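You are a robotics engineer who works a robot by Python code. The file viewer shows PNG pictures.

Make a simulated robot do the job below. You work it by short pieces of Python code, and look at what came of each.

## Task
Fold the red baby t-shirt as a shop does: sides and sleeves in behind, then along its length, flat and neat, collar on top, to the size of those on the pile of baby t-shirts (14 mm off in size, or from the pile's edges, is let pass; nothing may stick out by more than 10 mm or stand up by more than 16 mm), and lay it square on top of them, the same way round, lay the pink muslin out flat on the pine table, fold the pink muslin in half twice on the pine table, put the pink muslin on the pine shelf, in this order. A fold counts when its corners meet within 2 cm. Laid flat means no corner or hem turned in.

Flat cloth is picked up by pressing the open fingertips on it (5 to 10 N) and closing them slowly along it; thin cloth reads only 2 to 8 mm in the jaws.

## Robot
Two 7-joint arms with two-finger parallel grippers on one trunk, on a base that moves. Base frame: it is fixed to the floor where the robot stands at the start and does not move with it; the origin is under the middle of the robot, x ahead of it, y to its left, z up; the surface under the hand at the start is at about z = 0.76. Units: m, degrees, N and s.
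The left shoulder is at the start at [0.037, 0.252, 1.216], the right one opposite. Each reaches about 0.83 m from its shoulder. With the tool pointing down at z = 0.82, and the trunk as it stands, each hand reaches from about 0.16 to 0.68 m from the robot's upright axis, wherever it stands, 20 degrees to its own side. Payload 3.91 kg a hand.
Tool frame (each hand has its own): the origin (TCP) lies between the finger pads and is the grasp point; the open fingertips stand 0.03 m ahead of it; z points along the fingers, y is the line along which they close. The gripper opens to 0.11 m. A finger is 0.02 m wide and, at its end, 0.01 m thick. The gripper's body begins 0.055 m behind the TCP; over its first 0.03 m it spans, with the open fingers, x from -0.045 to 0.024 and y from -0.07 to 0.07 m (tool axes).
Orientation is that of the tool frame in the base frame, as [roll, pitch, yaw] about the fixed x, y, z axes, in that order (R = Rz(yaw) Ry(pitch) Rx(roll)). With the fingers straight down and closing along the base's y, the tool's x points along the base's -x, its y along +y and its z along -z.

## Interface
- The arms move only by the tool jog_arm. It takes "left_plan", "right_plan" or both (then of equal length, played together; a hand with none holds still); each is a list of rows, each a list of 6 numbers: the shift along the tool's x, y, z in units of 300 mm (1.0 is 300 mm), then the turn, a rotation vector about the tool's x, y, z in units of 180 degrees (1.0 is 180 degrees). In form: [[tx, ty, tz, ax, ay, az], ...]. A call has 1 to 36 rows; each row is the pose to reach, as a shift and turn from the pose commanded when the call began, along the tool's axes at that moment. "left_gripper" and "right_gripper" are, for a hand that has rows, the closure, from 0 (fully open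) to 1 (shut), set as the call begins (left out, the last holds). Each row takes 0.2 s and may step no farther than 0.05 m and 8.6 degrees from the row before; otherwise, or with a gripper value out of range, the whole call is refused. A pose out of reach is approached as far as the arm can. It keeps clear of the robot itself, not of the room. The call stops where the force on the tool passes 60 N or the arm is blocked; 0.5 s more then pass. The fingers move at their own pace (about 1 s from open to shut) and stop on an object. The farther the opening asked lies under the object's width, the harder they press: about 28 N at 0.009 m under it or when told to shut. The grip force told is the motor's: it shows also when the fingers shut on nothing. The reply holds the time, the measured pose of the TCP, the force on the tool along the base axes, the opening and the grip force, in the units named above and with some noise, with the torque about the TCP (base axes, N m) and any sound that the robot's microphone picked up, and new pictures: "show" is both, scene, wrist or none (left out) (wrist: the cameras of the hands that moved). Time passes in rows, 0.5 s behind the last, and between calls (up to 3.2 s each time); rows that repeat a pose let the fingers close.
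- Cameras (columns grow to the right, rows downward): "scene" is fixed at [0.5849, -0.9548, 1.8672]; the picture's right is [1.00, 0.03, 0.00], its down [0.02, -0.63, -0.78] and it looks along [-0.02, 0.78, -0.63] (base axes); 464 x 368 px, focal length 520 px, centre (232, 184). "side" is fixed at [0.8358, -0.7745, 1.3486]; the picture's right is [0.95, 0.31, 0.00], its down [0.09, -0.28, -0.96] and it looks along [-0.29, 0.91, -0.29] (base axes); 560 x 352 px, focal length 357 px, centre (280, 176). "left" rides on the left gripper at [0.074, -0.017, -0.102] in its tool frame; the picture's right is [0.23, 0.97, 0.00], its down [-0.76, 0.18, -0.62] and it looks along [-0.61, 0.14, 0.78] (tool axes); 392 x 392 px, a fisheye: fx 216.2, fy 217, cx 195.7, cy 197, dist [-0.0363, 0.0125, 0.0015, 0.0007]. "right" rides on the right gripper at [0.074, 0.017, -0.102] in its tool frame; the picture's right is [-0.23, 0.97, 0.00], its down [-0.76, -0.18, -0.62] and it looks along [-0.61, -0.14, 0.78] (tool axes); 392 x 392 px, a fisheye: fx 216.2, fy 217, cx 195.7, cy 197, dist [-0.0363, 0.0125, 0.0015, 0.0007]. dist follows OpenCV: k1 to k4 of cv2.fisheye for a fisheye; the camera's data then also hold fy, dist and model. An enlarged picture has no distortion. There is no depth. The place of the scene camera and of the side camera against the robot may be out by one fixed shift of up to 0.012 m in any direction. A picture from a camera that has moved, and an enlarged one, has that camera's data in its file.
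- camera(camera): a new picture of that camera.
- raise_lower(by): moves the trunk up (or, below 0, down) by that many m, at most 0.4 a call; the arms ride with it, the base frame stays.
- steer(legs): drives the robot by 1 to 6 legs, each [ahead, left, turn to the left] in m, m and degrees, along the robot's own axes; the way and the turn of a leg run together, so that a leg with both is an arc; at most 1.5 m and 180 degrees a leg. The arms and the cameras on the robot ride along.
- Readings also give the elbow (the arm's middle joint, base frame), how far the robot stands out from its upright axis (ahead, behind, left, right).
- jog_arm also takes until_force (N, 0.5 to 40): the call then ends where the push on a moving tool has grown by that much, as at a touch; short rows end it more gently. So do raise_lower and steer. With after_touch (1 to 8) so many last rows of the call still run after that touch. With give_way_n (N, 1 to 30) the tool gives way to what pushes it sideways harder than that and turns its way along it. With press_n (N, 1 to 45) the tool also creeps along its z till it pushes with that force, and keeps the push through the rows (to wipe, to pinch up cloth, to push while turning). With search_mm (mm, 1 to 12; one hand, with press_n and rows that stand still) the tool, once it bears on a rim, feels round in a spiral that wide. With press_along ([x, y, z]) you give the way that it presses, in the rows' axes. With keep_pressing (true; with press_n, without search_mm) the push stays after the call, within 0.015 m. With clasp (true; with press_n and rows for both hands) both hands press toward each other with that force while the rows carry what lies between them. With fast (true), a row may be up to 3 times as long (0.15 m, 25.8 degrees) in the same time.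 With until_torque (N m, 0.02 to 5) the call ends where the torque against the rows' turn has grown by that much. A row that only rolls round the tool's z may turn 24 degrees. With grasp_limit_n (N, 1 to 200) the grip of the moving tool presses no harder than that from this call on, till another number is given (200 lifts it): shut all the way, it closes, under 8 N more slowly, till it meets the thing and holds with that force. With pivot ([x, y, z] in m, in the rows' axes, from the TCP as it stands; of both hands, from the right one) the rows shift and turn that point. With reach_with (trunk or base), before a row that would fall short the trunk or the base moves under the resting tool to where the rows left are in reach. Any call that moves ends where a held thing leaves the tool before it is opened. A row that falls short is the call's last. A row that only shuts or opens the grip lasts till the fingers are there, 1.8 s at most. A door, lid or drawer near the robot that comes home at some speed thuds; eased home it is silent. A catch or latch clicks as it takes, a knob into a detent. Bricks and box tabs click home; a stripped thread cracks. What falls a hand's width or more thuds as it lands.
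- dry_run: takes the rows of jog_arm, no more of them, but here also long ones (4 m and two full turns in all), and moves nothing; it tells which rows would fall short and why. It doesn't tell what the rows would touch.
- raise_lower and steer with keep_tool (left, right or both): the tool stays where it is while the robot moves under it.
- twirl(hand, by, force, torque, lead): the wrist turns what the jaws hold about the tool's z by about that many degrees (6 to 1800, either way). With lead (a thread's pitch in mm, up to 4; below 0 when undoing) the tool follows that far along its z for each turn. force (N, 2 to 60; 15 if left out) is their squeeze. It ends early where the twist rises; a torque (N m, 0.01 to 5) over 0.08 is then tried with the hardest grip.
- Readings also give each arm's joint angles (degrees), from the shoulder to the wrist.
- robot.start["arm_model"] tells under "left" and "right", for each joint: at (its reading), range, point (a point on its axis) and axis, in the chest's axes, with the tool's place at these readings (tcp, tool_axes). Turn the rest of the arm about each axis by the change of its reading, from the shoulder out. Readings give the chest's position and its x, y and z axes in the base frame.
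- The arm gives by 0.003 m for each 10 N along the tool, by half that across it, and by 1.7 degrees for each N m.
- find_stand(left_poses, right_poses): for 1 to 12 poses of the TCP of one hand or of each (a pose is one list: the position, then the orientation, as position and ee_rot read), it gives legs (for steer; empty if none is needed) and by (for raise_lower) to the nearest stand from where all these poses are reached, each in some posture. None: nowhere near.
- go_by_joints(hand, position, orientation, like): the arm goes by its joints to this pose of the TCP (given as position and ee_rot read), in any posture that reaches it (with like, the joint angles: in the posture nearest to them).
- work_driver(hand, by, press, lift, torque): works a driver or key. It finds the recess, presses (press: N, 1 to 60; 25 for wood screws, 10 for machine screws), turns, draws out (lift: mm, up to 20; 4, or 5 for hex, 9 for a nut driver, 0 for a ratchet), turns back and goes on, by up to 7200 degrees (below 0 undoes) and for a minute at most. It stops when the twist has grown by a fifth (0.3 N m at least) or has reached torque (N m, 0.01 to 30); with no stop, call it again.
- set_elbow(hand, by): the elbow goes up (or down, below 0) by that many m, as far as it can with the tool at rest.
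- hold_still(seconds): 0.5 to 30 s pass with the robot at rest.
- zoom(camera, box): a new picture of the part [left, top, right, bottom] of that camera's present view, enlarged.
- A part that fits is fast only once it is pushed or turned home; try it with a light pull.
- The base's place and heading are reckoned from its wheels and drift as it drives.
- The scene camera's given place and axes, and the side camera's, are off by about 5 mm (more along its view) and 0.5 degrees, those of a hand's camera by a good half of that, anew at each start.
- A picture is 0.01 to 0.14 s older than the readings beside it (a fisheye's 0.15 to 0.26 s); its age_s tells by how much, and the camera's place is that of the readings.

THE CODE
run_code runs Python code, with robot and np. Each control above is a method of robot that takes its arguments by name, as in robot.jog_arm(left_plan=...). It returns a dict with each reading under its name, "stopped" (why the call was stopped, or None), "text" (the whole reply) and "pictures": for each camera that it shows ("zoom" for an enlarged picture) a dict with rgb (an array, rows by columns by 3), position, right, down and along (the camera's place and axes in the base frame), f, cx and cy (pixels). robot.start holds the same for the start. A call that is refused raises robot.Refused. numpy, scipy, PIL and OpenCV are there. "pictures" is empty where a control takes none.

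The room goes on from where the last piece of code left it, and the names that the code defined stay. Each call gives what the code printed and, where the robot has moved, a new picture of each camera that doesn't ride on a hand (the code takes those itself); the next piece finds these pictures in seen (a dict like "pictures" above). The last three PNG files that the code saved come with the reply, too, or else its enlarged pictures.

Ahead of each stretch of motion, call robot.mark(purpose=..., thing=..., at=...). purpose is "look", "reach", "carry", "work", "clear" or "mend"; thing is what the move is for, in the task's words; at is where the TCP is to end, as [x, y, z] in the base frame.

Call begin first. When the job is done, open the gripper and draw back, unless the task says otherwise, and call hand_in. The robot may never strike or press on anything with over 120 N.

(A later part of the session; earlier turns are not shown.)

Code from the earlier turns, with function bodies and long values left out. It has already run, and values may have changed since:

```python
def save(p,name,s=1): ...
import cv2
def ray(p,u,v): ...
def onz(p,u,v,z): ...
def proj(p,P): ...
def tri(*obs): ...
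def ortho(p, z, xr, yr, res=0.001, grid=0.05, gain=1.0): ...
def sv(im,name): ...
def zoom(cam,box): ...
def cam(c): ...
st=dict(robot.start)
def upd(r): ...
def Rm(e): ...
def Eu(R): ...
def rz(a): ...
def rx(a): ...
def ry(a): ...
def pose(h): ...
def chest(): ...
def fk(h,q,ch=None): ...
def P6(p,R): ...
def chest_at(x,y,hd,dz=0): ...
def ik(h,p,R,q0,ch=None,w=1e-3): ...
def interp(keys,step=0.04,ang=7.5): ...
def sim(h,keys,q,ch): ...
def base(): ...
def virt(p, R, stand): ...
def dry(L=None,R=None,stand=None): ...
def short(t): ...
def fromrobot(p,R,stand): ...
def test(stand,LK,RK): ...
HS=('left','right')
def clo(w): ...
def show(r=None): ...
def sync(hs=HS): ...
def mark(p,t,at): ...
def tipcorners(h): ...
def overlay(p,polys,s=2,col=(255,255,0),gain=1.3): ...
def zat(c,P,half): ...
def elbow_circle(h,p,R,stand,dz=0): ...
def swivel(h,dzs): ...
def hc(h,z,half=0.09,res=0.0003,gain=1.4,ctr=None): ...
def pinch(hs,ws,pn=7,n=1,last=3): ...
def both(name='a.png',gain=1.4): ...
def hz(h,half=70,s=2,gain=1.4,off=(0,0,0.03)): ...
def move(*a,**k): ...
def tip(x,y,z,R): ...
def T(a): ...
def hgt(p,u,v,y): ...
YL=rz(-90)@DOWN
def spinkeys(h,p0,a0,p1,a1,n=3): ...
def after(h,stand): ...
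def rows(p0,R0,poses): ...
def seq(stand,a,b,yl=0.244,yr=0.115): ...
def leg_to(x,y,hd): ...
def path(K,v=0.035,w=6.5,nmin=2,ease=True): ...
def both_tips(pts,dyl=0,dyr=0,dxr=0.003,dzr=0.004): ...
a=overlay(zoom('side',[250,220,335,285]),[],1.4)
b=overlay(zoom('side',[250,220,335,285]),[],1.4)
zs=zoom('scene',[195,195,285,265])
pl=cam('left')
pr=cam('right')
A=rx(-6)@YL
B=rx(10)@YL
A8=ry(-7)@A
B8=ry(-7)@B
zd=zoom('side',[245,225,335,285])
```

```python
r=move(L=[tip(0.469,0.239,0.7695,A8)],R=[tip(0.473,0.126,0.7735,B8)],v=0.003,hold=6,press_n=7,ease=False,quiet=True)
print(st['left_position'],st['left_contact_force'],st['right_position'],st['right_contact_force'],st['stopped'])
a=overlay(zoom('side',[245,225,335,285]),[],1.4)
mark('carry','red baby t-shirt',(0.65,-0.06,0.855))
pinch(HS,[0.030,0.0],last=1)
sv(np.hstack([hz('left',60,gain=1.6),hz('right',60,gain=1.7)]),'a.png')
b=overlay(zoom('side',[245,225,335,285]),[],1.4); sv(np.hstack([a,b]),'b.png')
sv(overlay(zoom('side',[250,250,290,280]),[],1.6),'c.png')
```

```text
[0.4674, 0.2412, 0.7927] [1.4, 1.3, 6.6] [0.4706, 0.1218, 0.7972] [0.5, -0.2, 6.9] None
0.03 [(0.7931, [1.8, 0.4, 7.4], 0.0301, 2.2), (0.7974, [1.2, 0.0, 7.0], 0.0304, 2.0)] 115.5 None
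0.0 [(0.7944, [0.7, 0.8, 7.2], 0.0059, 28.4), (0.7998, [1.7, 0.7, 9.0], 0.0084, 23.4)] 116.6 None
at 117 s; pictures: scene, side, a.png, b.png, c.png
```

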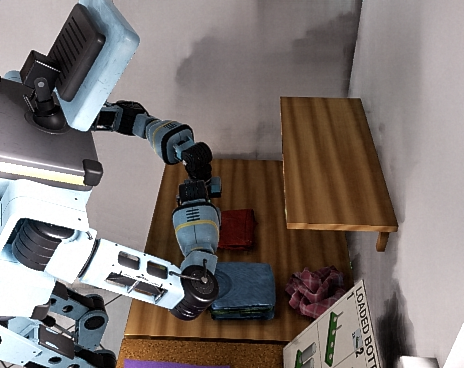

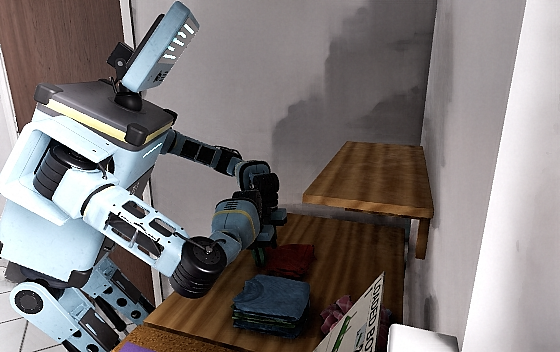

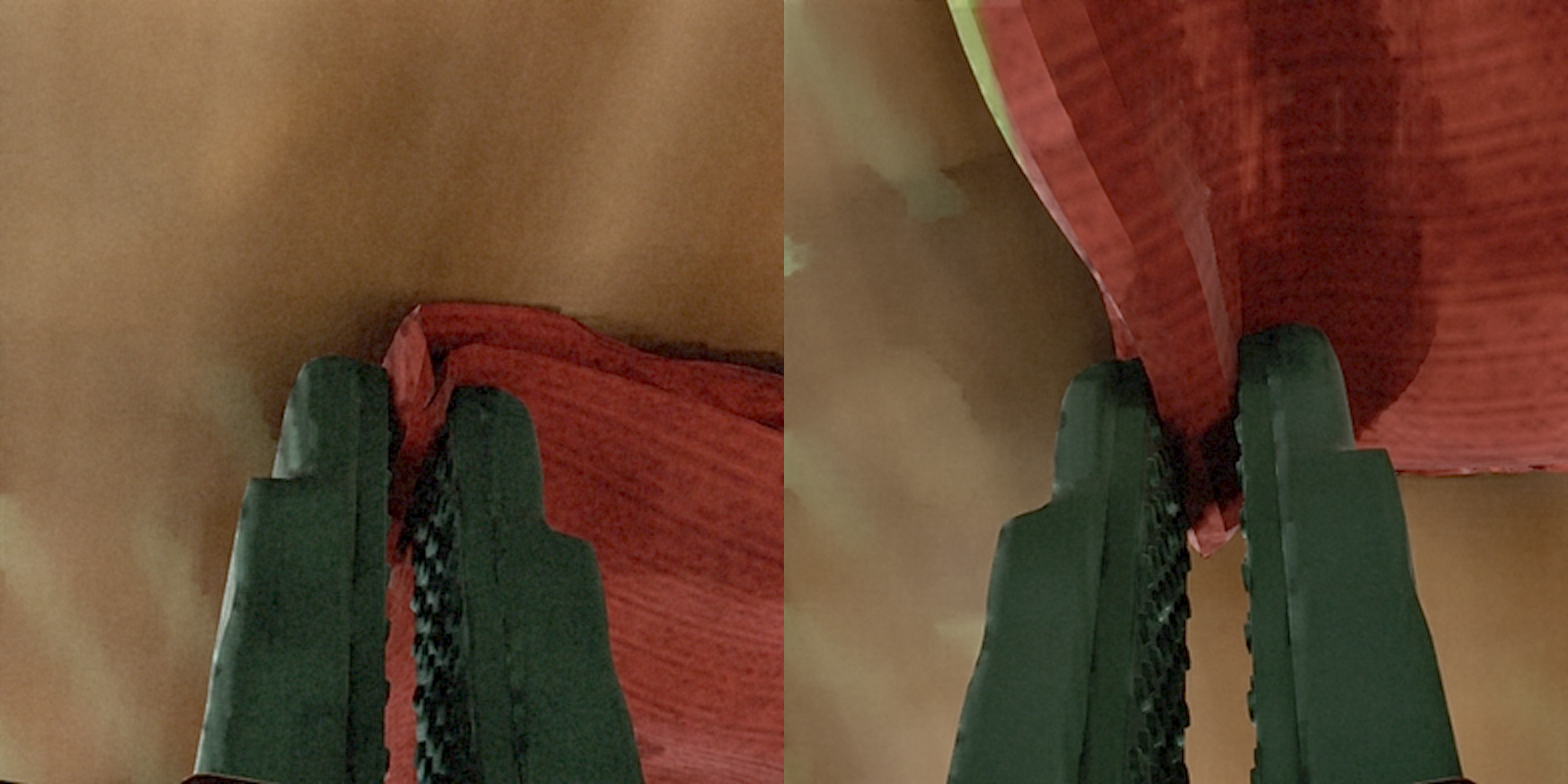

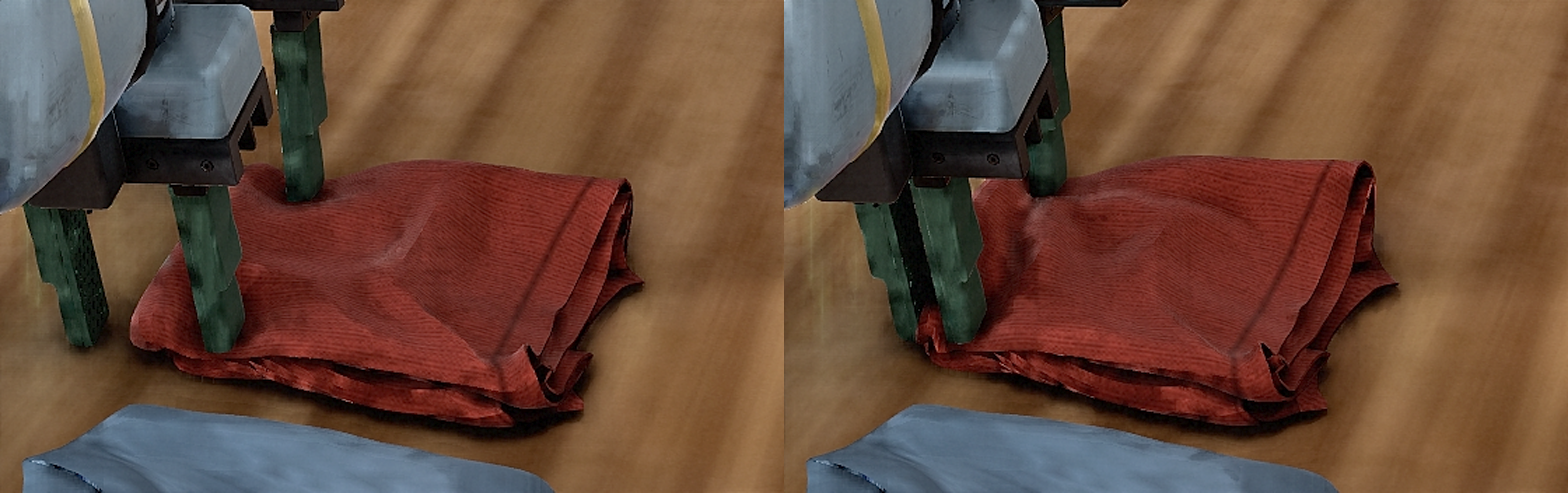

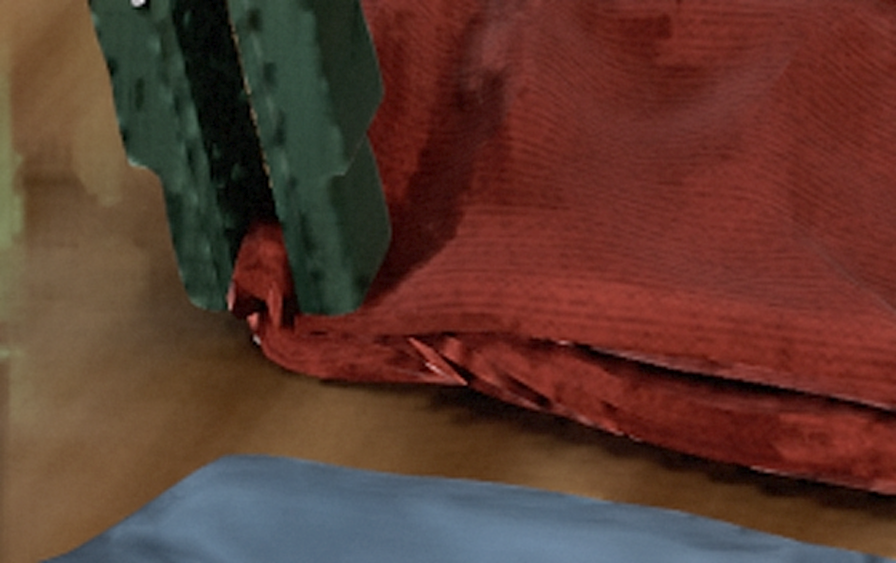

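```python
zs=zoom('scene',[195,195,285,265]); zd=zoom('side',[245,225,335,285])
sv(np.hstack([ortho(zs,0.755,(0.44,0.66),(0.09,0.30),0.0003,0.01,gain=1.6),ortho(zd,0.755,(0.44,0.66),(0.09,0.30),0.0003,0.01,gain=1.4)]),'c.png')
for h in HS: p,R=pose(h); print(h,(p+0.03*R[:,2]).round(4))
```

```text
left [0.4709 0.2377 0.7648]
right [0.4749 0.1279 0.7705]
at 117 s; pictures: c.png
```

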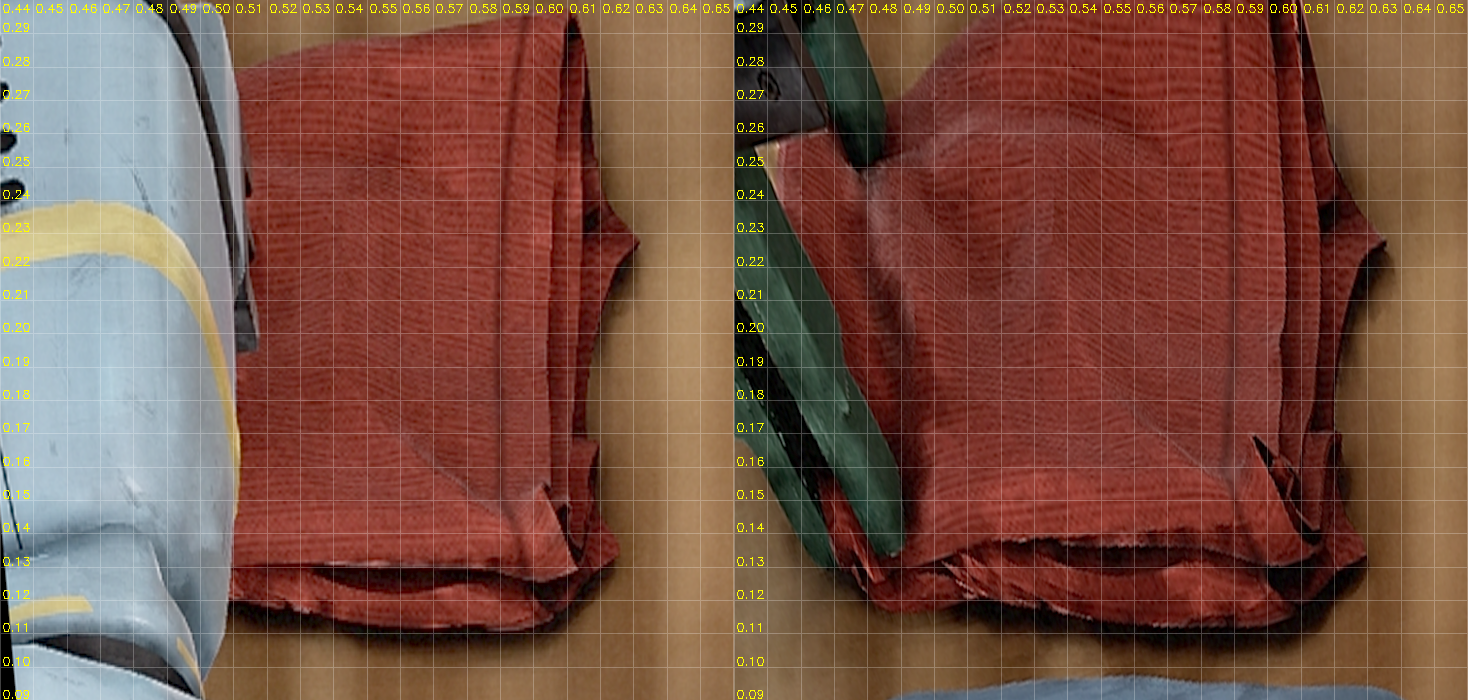

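```python
mark('carry','red baby t-shirt',(0.65,-0.06,0.855))
r=move(L=[tip(0.478,0.238,0.80,ry(-6)@A),tip(0.495,0.238,0.88,ry(-5)@A),tip(0.47,0.238,0.99,ry(-8)@A)],R=[tip(0.482,0.128,0.805,ry(-6)@B),tip(0.499,0.128,0.885,ry(-5)@B),tip(0.474,0.128,0.995,ry(-8)@B)],v=0.018)
zd=zoom('side',[205,150,345,270]); sv(overlay(zd,[],2),'b.png'); both('a.png',gain=1.5)
sv(overlay(zoom('scene',[160,140,290,250]),[],2,gain=1.6),'c.png')
```

```text
left [0.4666, 0.2404, 1.0156] [172.4, 5.6, 88.9] F [0.2, 0.2, -0.4] w 0.0056 g 28.0 elb [0.2429, 0.472, 1.1011] q [107.9, 30.1, -67.0, 105.2, -95.4, 100.7, 141.5]
right [0.471, 0.1231, 1.0196] [172.5, -9.7, 91.2] F [-0.3, 0.1, -0.2] w 0.0073 g 21.3 elb [0.516, -0.1979, 1.1241] q [113.3, 18.2, -73.9, 107.6, -98.9, 98.3, 16.5]
t 120.0 base [0.0399, -0.0203, 19.9] chest [0.0809, -0.008, 1.145] out [0.55, 0.29, 0.47, 0.39] stopped None
left joints allow a turn about the tool's z of: [310.0, -30.0]
right joints allow a turn about the tool's z of: [160.0, -190.0]
stops so far: 1
at 121 s; pictures: scene, side, b.png, a.png, c.png
```

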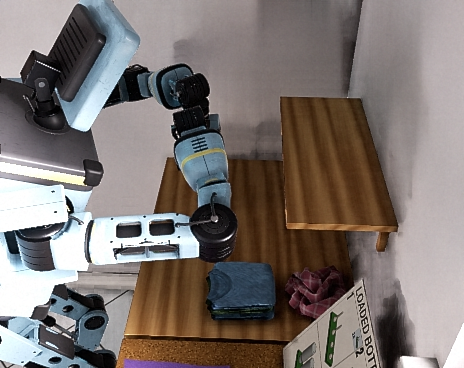

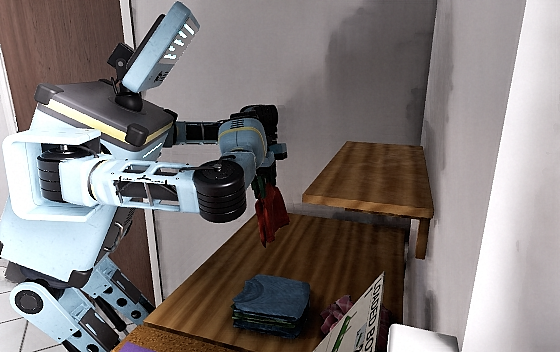

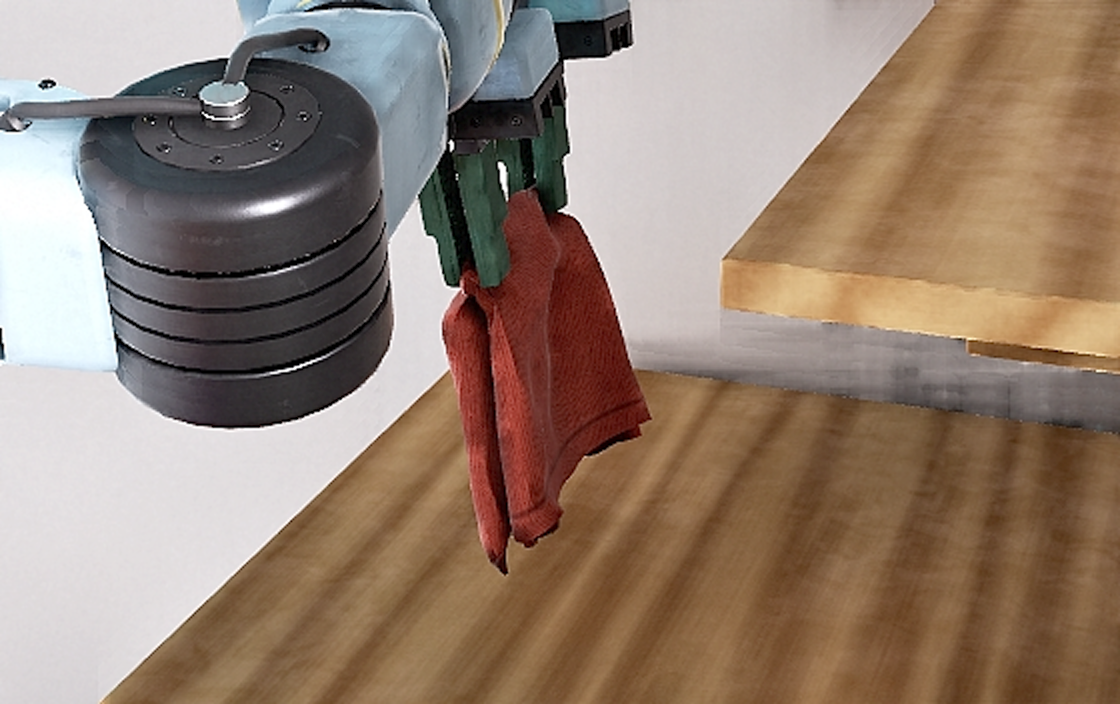

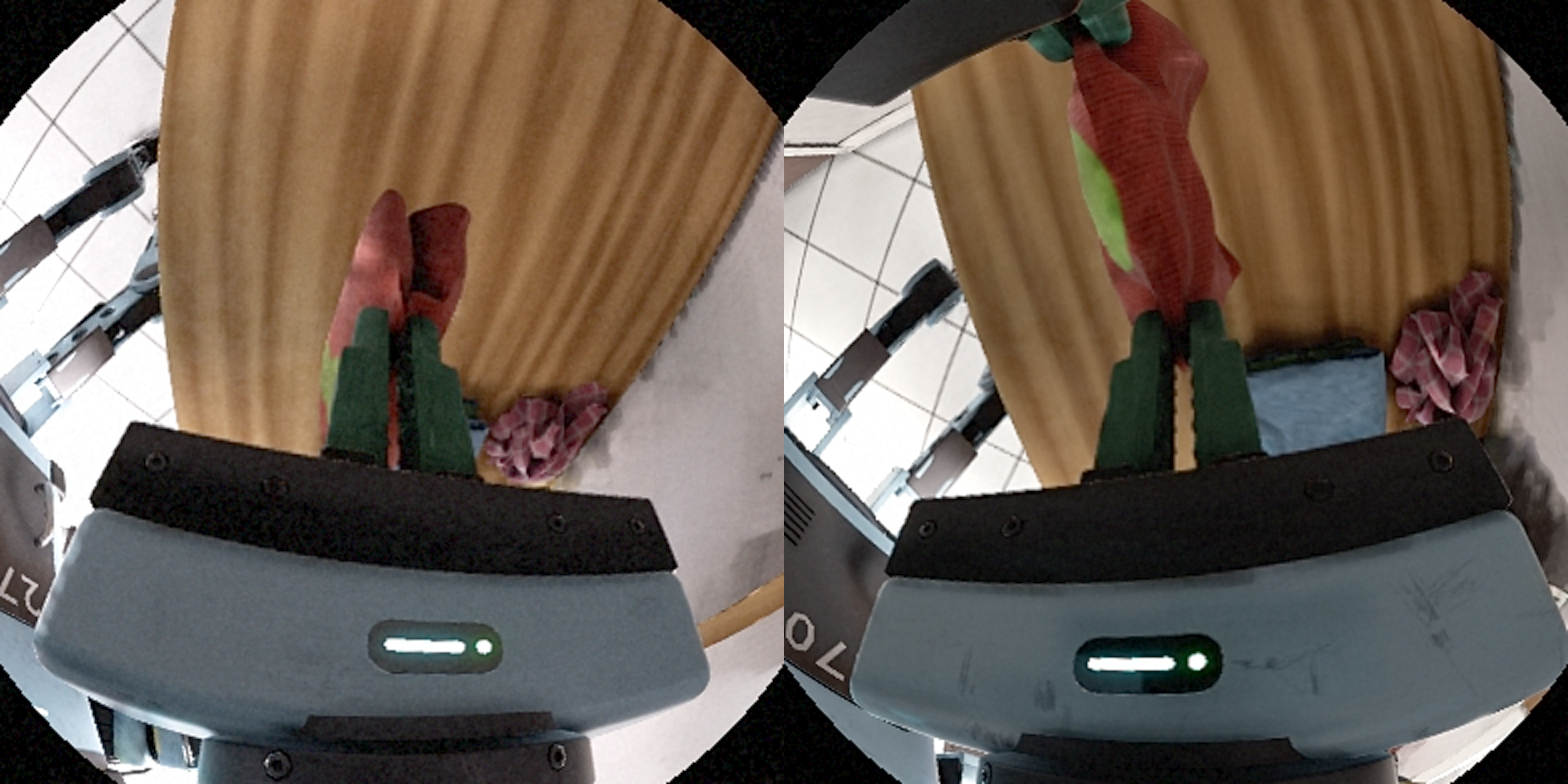

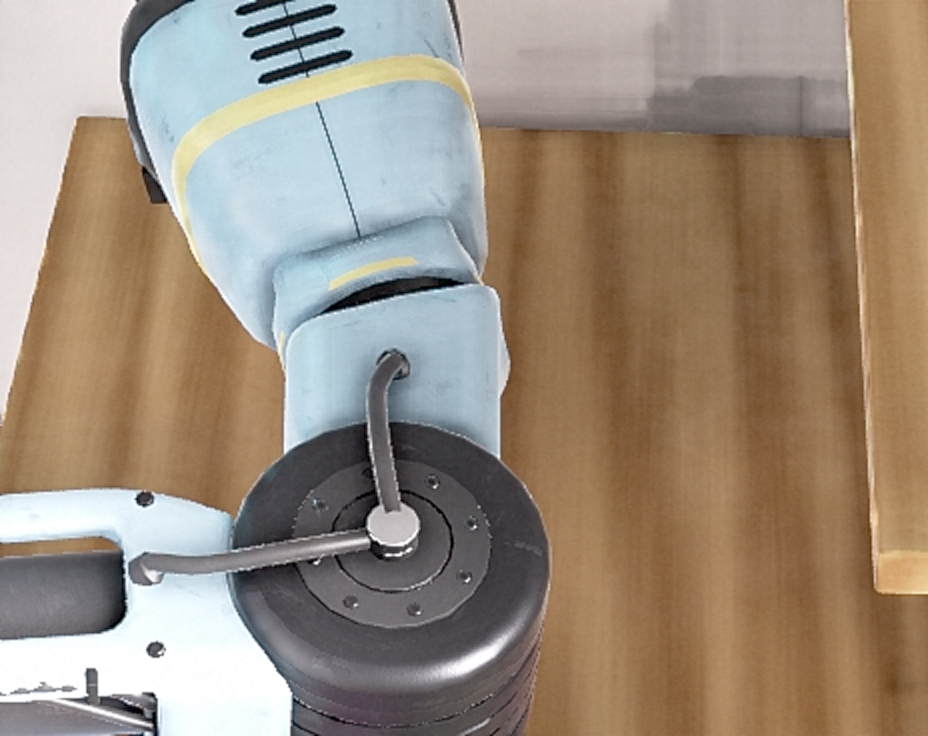

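```python
sv(np.hstack([overlay(zoom('left',[150,80,260,190]),[],2,gain=1.8),overlay(zoom('right',[110,0,270,160]),[],2,gain=1.8)]),'a.png')
zd=zoom('side',[235,180,310,252]); sv(overlay(zd,[],2,gain=1.5),'b.png')
```

```text
at 121 s; pictures: a.png, b.png
```

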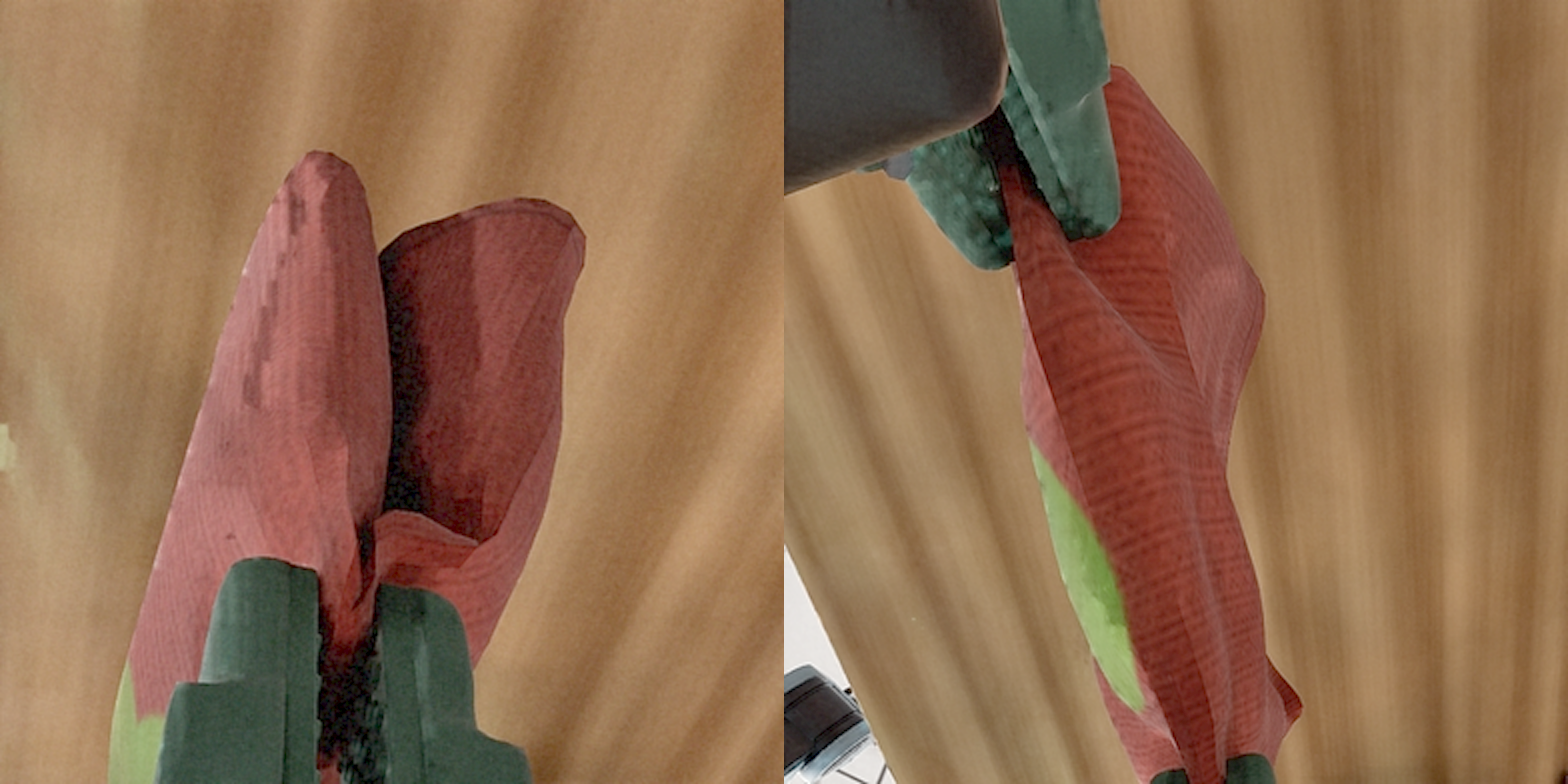

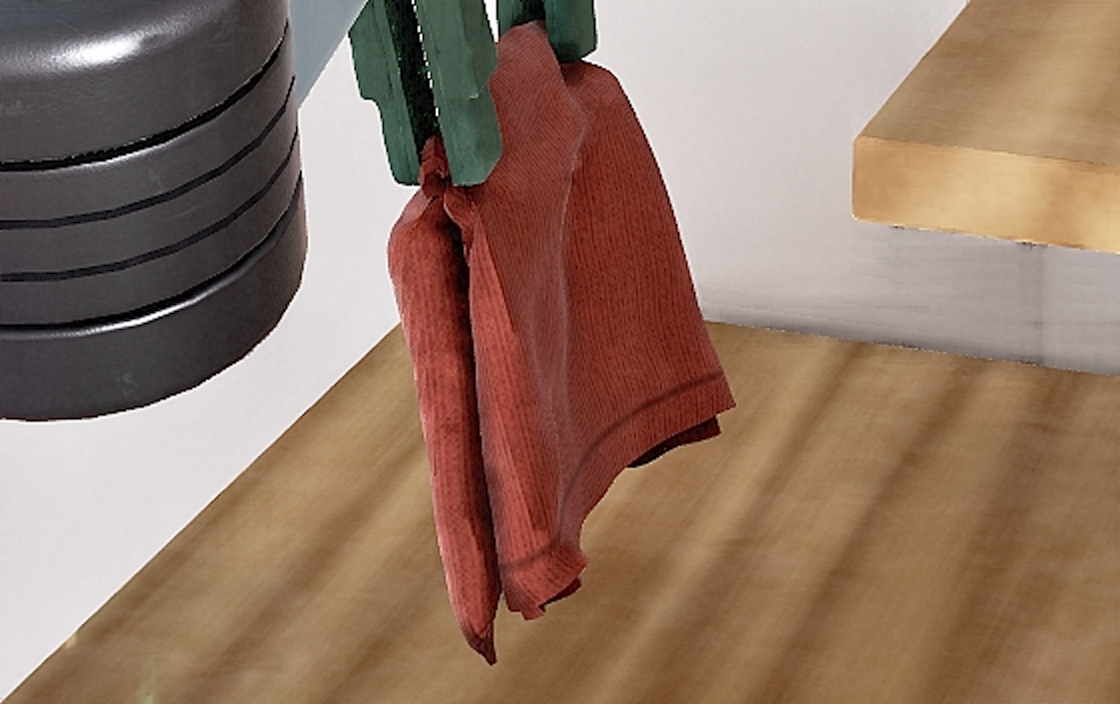

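```python
def pt(x,z,a,dy=0,sk=0.008):
    return tip(x+sk/2,-0.009+dy,z,ry(a)@rz(-3)@A),tip(x-sk/2,-0.119+dy,z+0.005,ry(a)@rz(-3)@B)
def LR(ps): return dict(L=[p[0] for p in ps],R=[p[1] for p in ps])
lay=[pt(0.45,0.975,-5),pt(0.475,0.945,-3),pt(0.53,0.925,-2),pt(0.585,0.885,-3),pt(0.63,0.848,-6),pt(0.653,0.828,-9),pt(0.69,0.825,-12)]
for stand in [(0.04,-0.02,0),(0.04,-0.02,4),(0.04,-0.02,8),(0.04,-0.02,19.9)]:
    K=LR(lay); print(stand,short(dry(K['L'],K['R'],stand)))
r=move(**LR([pt(0.445,0.985,-5)]),v=0.02)
```

```text
(0.04, -0.02, 0) every row is in reach
(0.04, -0.02, 4) every row is in reach
(0.04, -0.02, 8) every row is in reach
(0.04, -0.02, 19.9) left: row 4, 5, 6, 7 (row 4: the arm would meet the robot's body; short by 0.011 m and 0.0 degrees; no clear posture reaches the last pose from here; it does with the base 0.071 m ahead and -0.071 to the left and the trunk moved by -0.3)
left [0.4478, -0.0056, 1.0158] [175.0, 6.1, 86.7] F [0.0, 0.0, -0.4] w 0.0056 g 28.1 elb [0.3388, 0.299, 1.1251] q [113.7, -4.1, -75.4, 94.1, -95.3, 97.8, 163.8]
right [0.4373, -0.1233, 1.0201] [174.4, -10.0, 87.9] F [-0.5, 0.3, -0.3] w 0.0073 g 20.7 elb [0.4411, -0.4509, 1.1202] q [106.7, 64.2, -61.4, 143.7, -84.3, 96.3, 11.4]
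t 124.1 base [0.0399, -0.0202, 19.9] chest [0.0808, -0.0079, 1.145] out [0.46, 0.29, 0.31, 0.61] stopped None
left joints allow a turn about the tool's z of: [330.0, -10.0]
right joints allow a turn about the tool's z of: [160.0, -180.0]
stops so far: 1
at 124 s; pictures: scene, side
```

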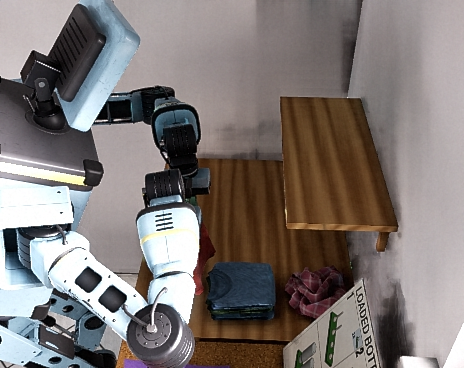

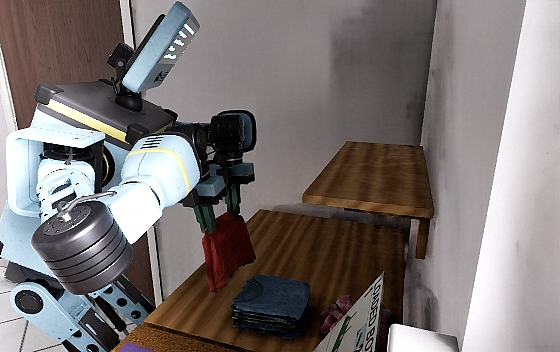

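```python
r=upd(robot.steer(legs=[[0,0,-14]],keep_tool='both')); sync(); show(r)
K=LR(lay); print(short(dry(K['L'],K['R'])))
OFF={'left':np.array([0.003,0.0105,-0.006]),'right':np.array([0.003,0.007,-0.010])}
zd=zoom('side',[185,190,325,345]); 
sv(overlay(zoom('side',[185,195,265,260]),[t+OFF[h] for h in HS for t in tipcorners(h)],2),'b.png')
pl=cam('left');pr=cam('right')
sv(np.hstack([ortho(pl,0.806,(0.42,0.72),(-0.18,0.08),0.0004,0.02,gain=1.4),ortho(pr,0.810,(0.42,0.72),(-0.18,0.08),0.0004,0.02,gain=1.6)]),'c.png')
sv(overlay(zd,[],2),'a.png')
```

```text
left [0.4476, -0.0049, 1.0158] [175.1, 5.8, 86.6] F [0.1, -0.1, -0.1] w 0.0056 g 28.6 elb [0.3931, 0.279, 1.048] q [98.8, 6.2, -59.7, 108.0, -105.1, 115.2, 172.3]
right [0.438, -0.1235, 1.0197] [174.8, -10.0, 87.8] F [-0.4, 0.2, 0.0] w 0.0073 g 20.3 elb [0.407, -0.4479, 1.1091] q [107.9, 43.7, -65.8, 131.2, -89.0, 98.3, 4.6]
t 128.6 base [0.039, -0.0252, 6.2] chest [0.083, -0.0186, 1.1456] out [0.46, 0.29, 0.34, 0.54] stopped None
stops so far: 1
every row is in reach
at 129 s; pictures: scene, side, b.png, c.png, a.png
```

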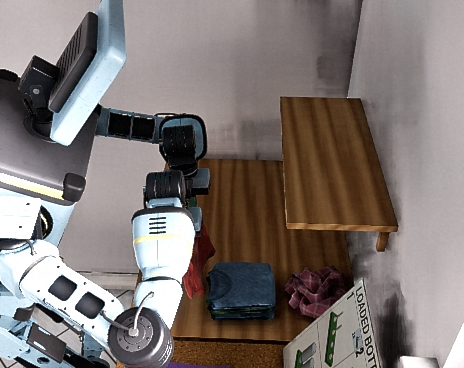

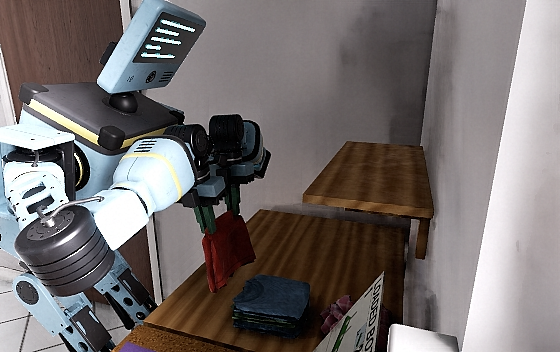

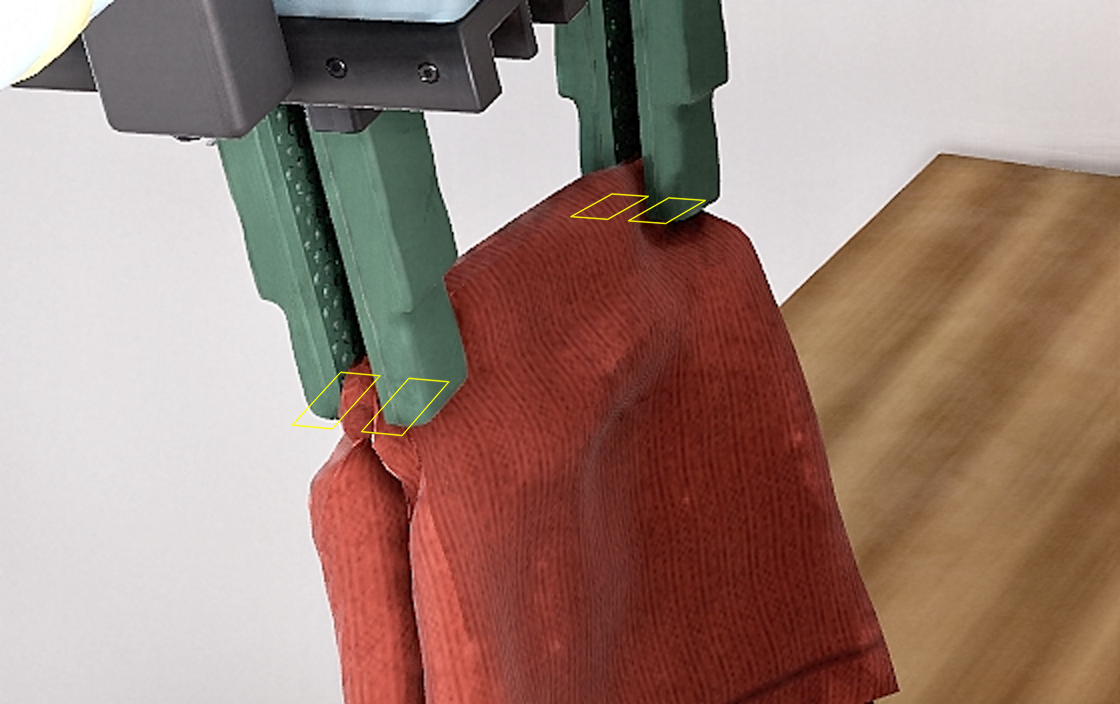

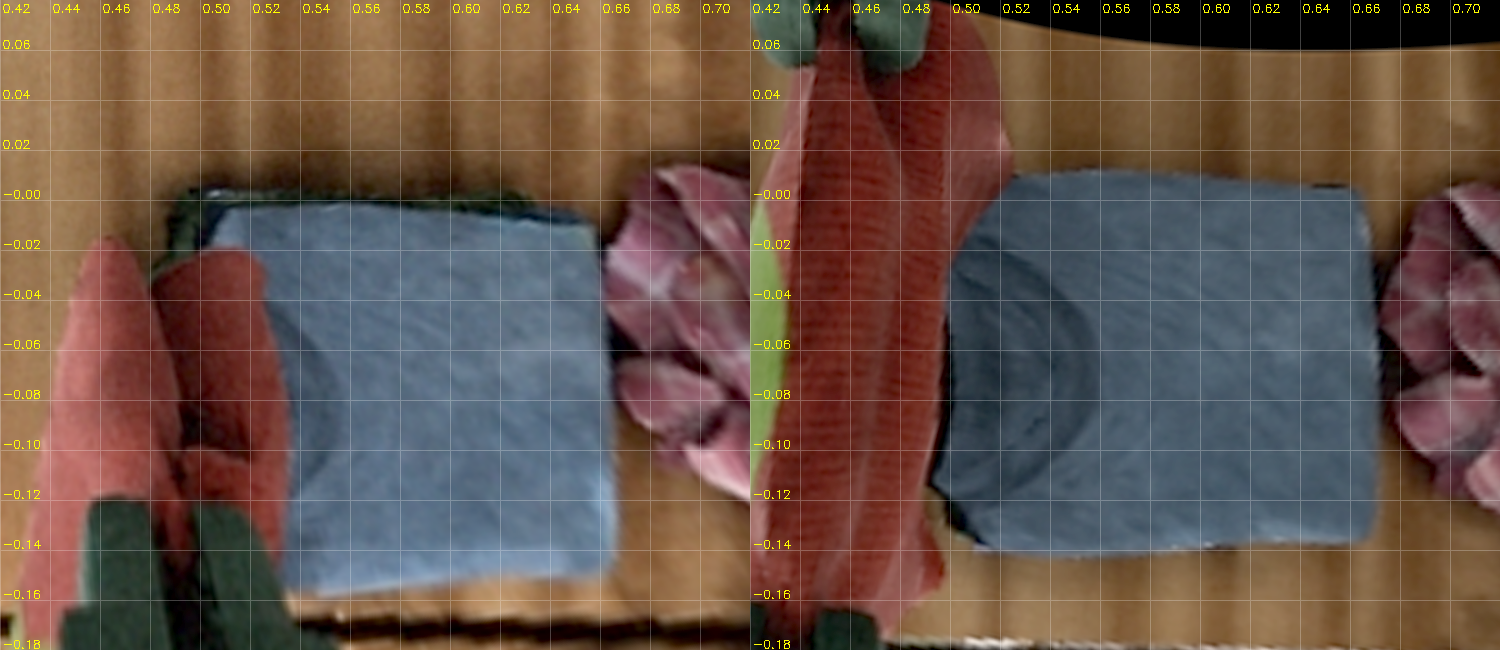

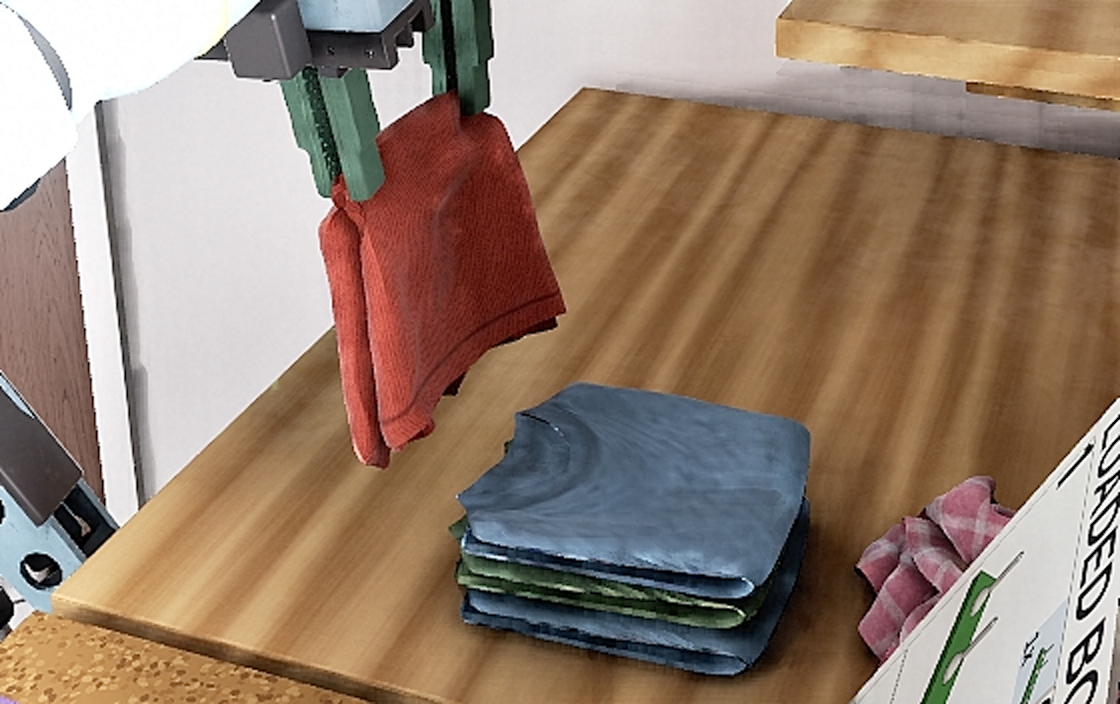

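```python
print(hgt(zd,565/2,311/2,0.012),hgt(zd,380/2,468/2,-0.12),hgt(zd,400/2,450/2,-0.125))
dy=-0.0035
r=move(**LR([pt(0.445,0.95,-5,dy),pt(0.452,0.930,-4,dy),pt(0.485,0.921,-3,dy),pt(0.535,0.912,-2,dy)]),v=0.012)
zd=zoom('side',[205,215,335,345]); sv(overlay(zd,[],2),'a.png')
sv(np.hstack([overlay(zoom('left',[70,60,270,260]),[],2,gain=1.6),overlay(zoom('right',[60,0,300,240]),[],2,gain=1.7)]),'b.png')
```

```text
[0.5132 0.012  0.8558] [ 0.4594 -0.12    0.8252] [ 0.4747 -0.125   0.8428]
left [0.5375, -0.0095, 0.9416] [177.8, 5.8, 86.9] F [-0.3, 0.0, -0.1] w 0.0056 g 28.4 elb [0.3961, 0.279, 1.0609] q [102.2, 6.6, -71.9, 86.1, -105.8, 98.5, 155.9]
right [0.53, -0.1281, 0.9465] [178.1, -10.1, 87.6] F [-0.2, 0.2, -0.2] w 0.0073 g 20.4 elb [0.407, -0.4399, 1.072] q [100.7, 42.0, -70.4, 111.9, -97.4, 92.1, -14.2]
t 132.2 base [0.039, -0.0252, 6.2] chest [0.0831, -0.0187, 1.1451] out [0.56, 0.29, 0.33, 0.53] stopped None
left joints allow a turn about the tool's z of: [330.0, -20.0]
right joints allow a turn about the tool's z of: [190.0, -150.0]
stops so far: 1
at 132 s; pictures: scene, side, a.png, b.png
```

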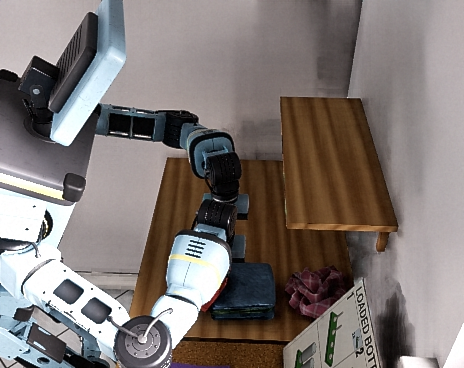

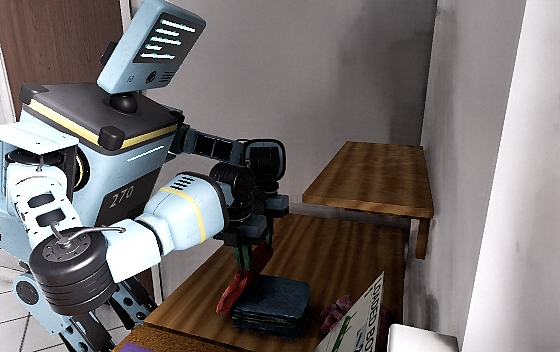

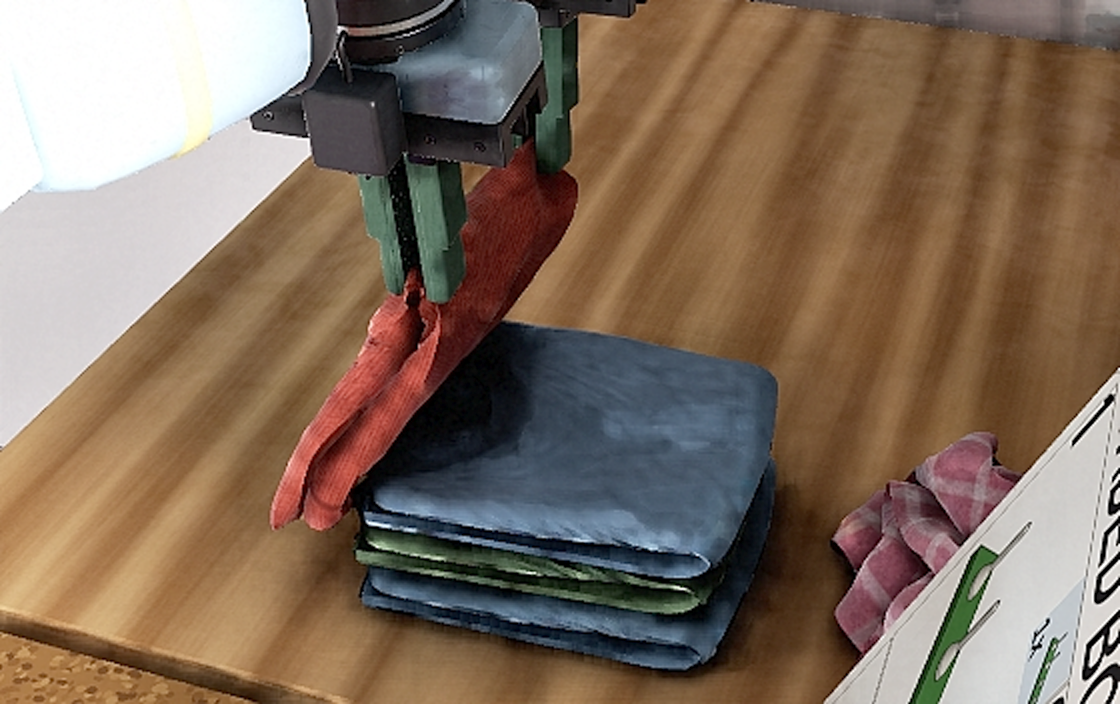

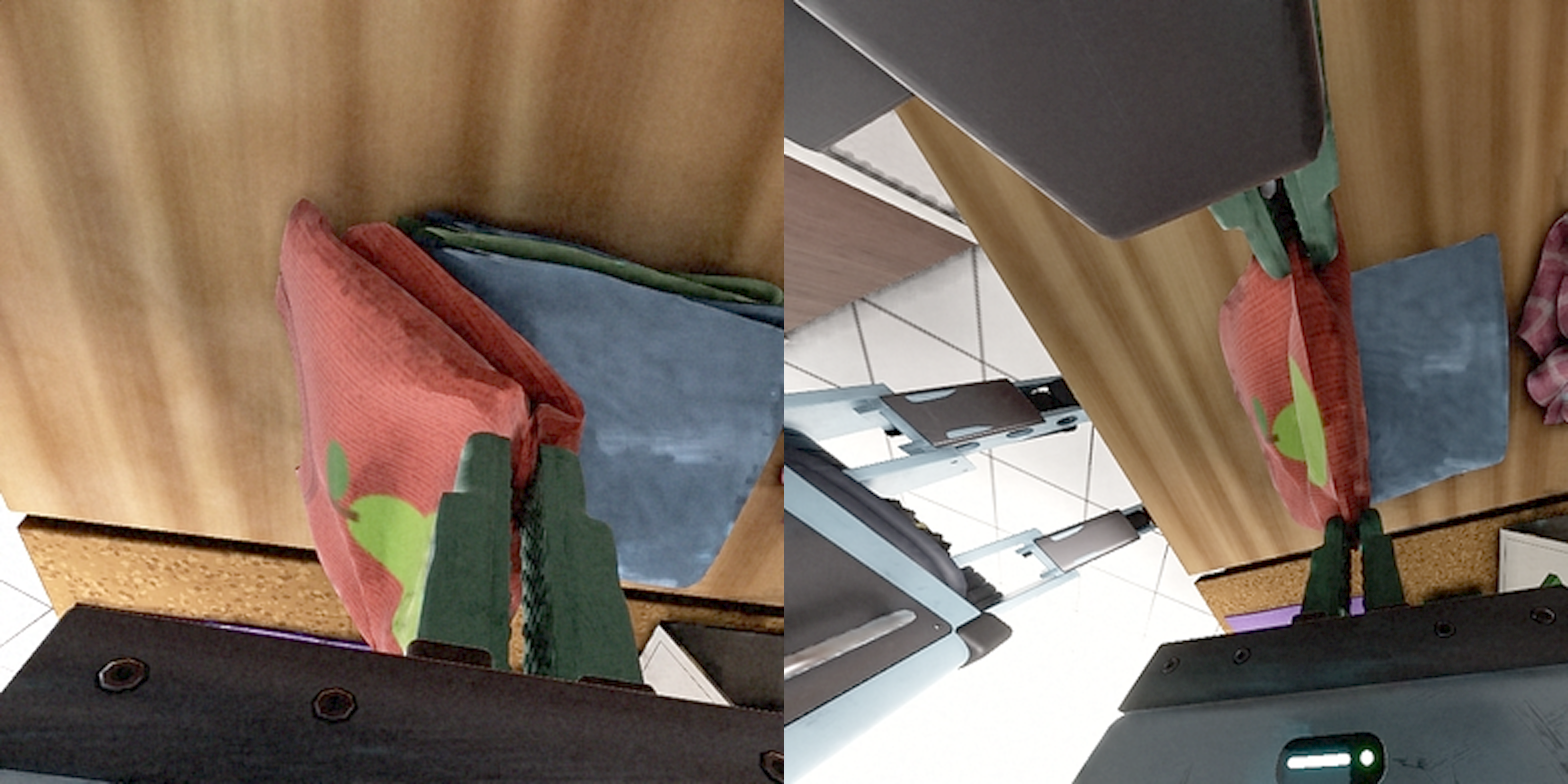

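```python
r=move(**LR([pt(0.585,0.882,-3,dy),pt(0.618,0.853,-5,dy),pt(0.636,0.836,-7,dy)]),v=0.012)
zd=zoom('side',[215,250,325,340]); sv(overlay(zd,[],2),'a.png')
pl,pr=both('b.png',gain=1.6)
sv(np.hstack([ortho(pl,0.815,(0.46,0.70),(-0.17,0.05),0.0004,0.02,gain=1.5),ortho(pr,0.82,(0.46,0.70),(-0.17,0.05),0.0004,0.02,gain=1.6)]),'c.png')
```

```text
left [0.6358, -0.0098, 0.8658] [173.2, 5.8, 86.1] F [-0.8, -0.3, 1.6] w 0.0056 g 27.9 elb [0.3959, 0.228, 1.049] q [100.3, -1.9, -75.8, 56.8, -112.7, 84.0, 136.4]
right [0.6276, -0.128, 0.871] [173.0, -10.4, 88.1] F [-1.5, 0.3, 2.1] w 0.0077 g 20.7 elb [0.417, -0.407, 1.044] q [96.5, 35.5, -73.9, 90.4, -107.4, 81.5, -29.3]
t 135.3 base [0.039, -0.0252, 6.2] chest [0.0826, -0.0186, 1.1452] out [0.65, 0.29, 0.31, 0.5] stopped None
left joints allow a turn about the tool's z of: [310.0, -40.0]
right joints allow a turn about the tool's z of: [230.0, -140.0]
stops so far: 1
at 137 s; pictures: scene, side, a.png, b.png, c.png
```

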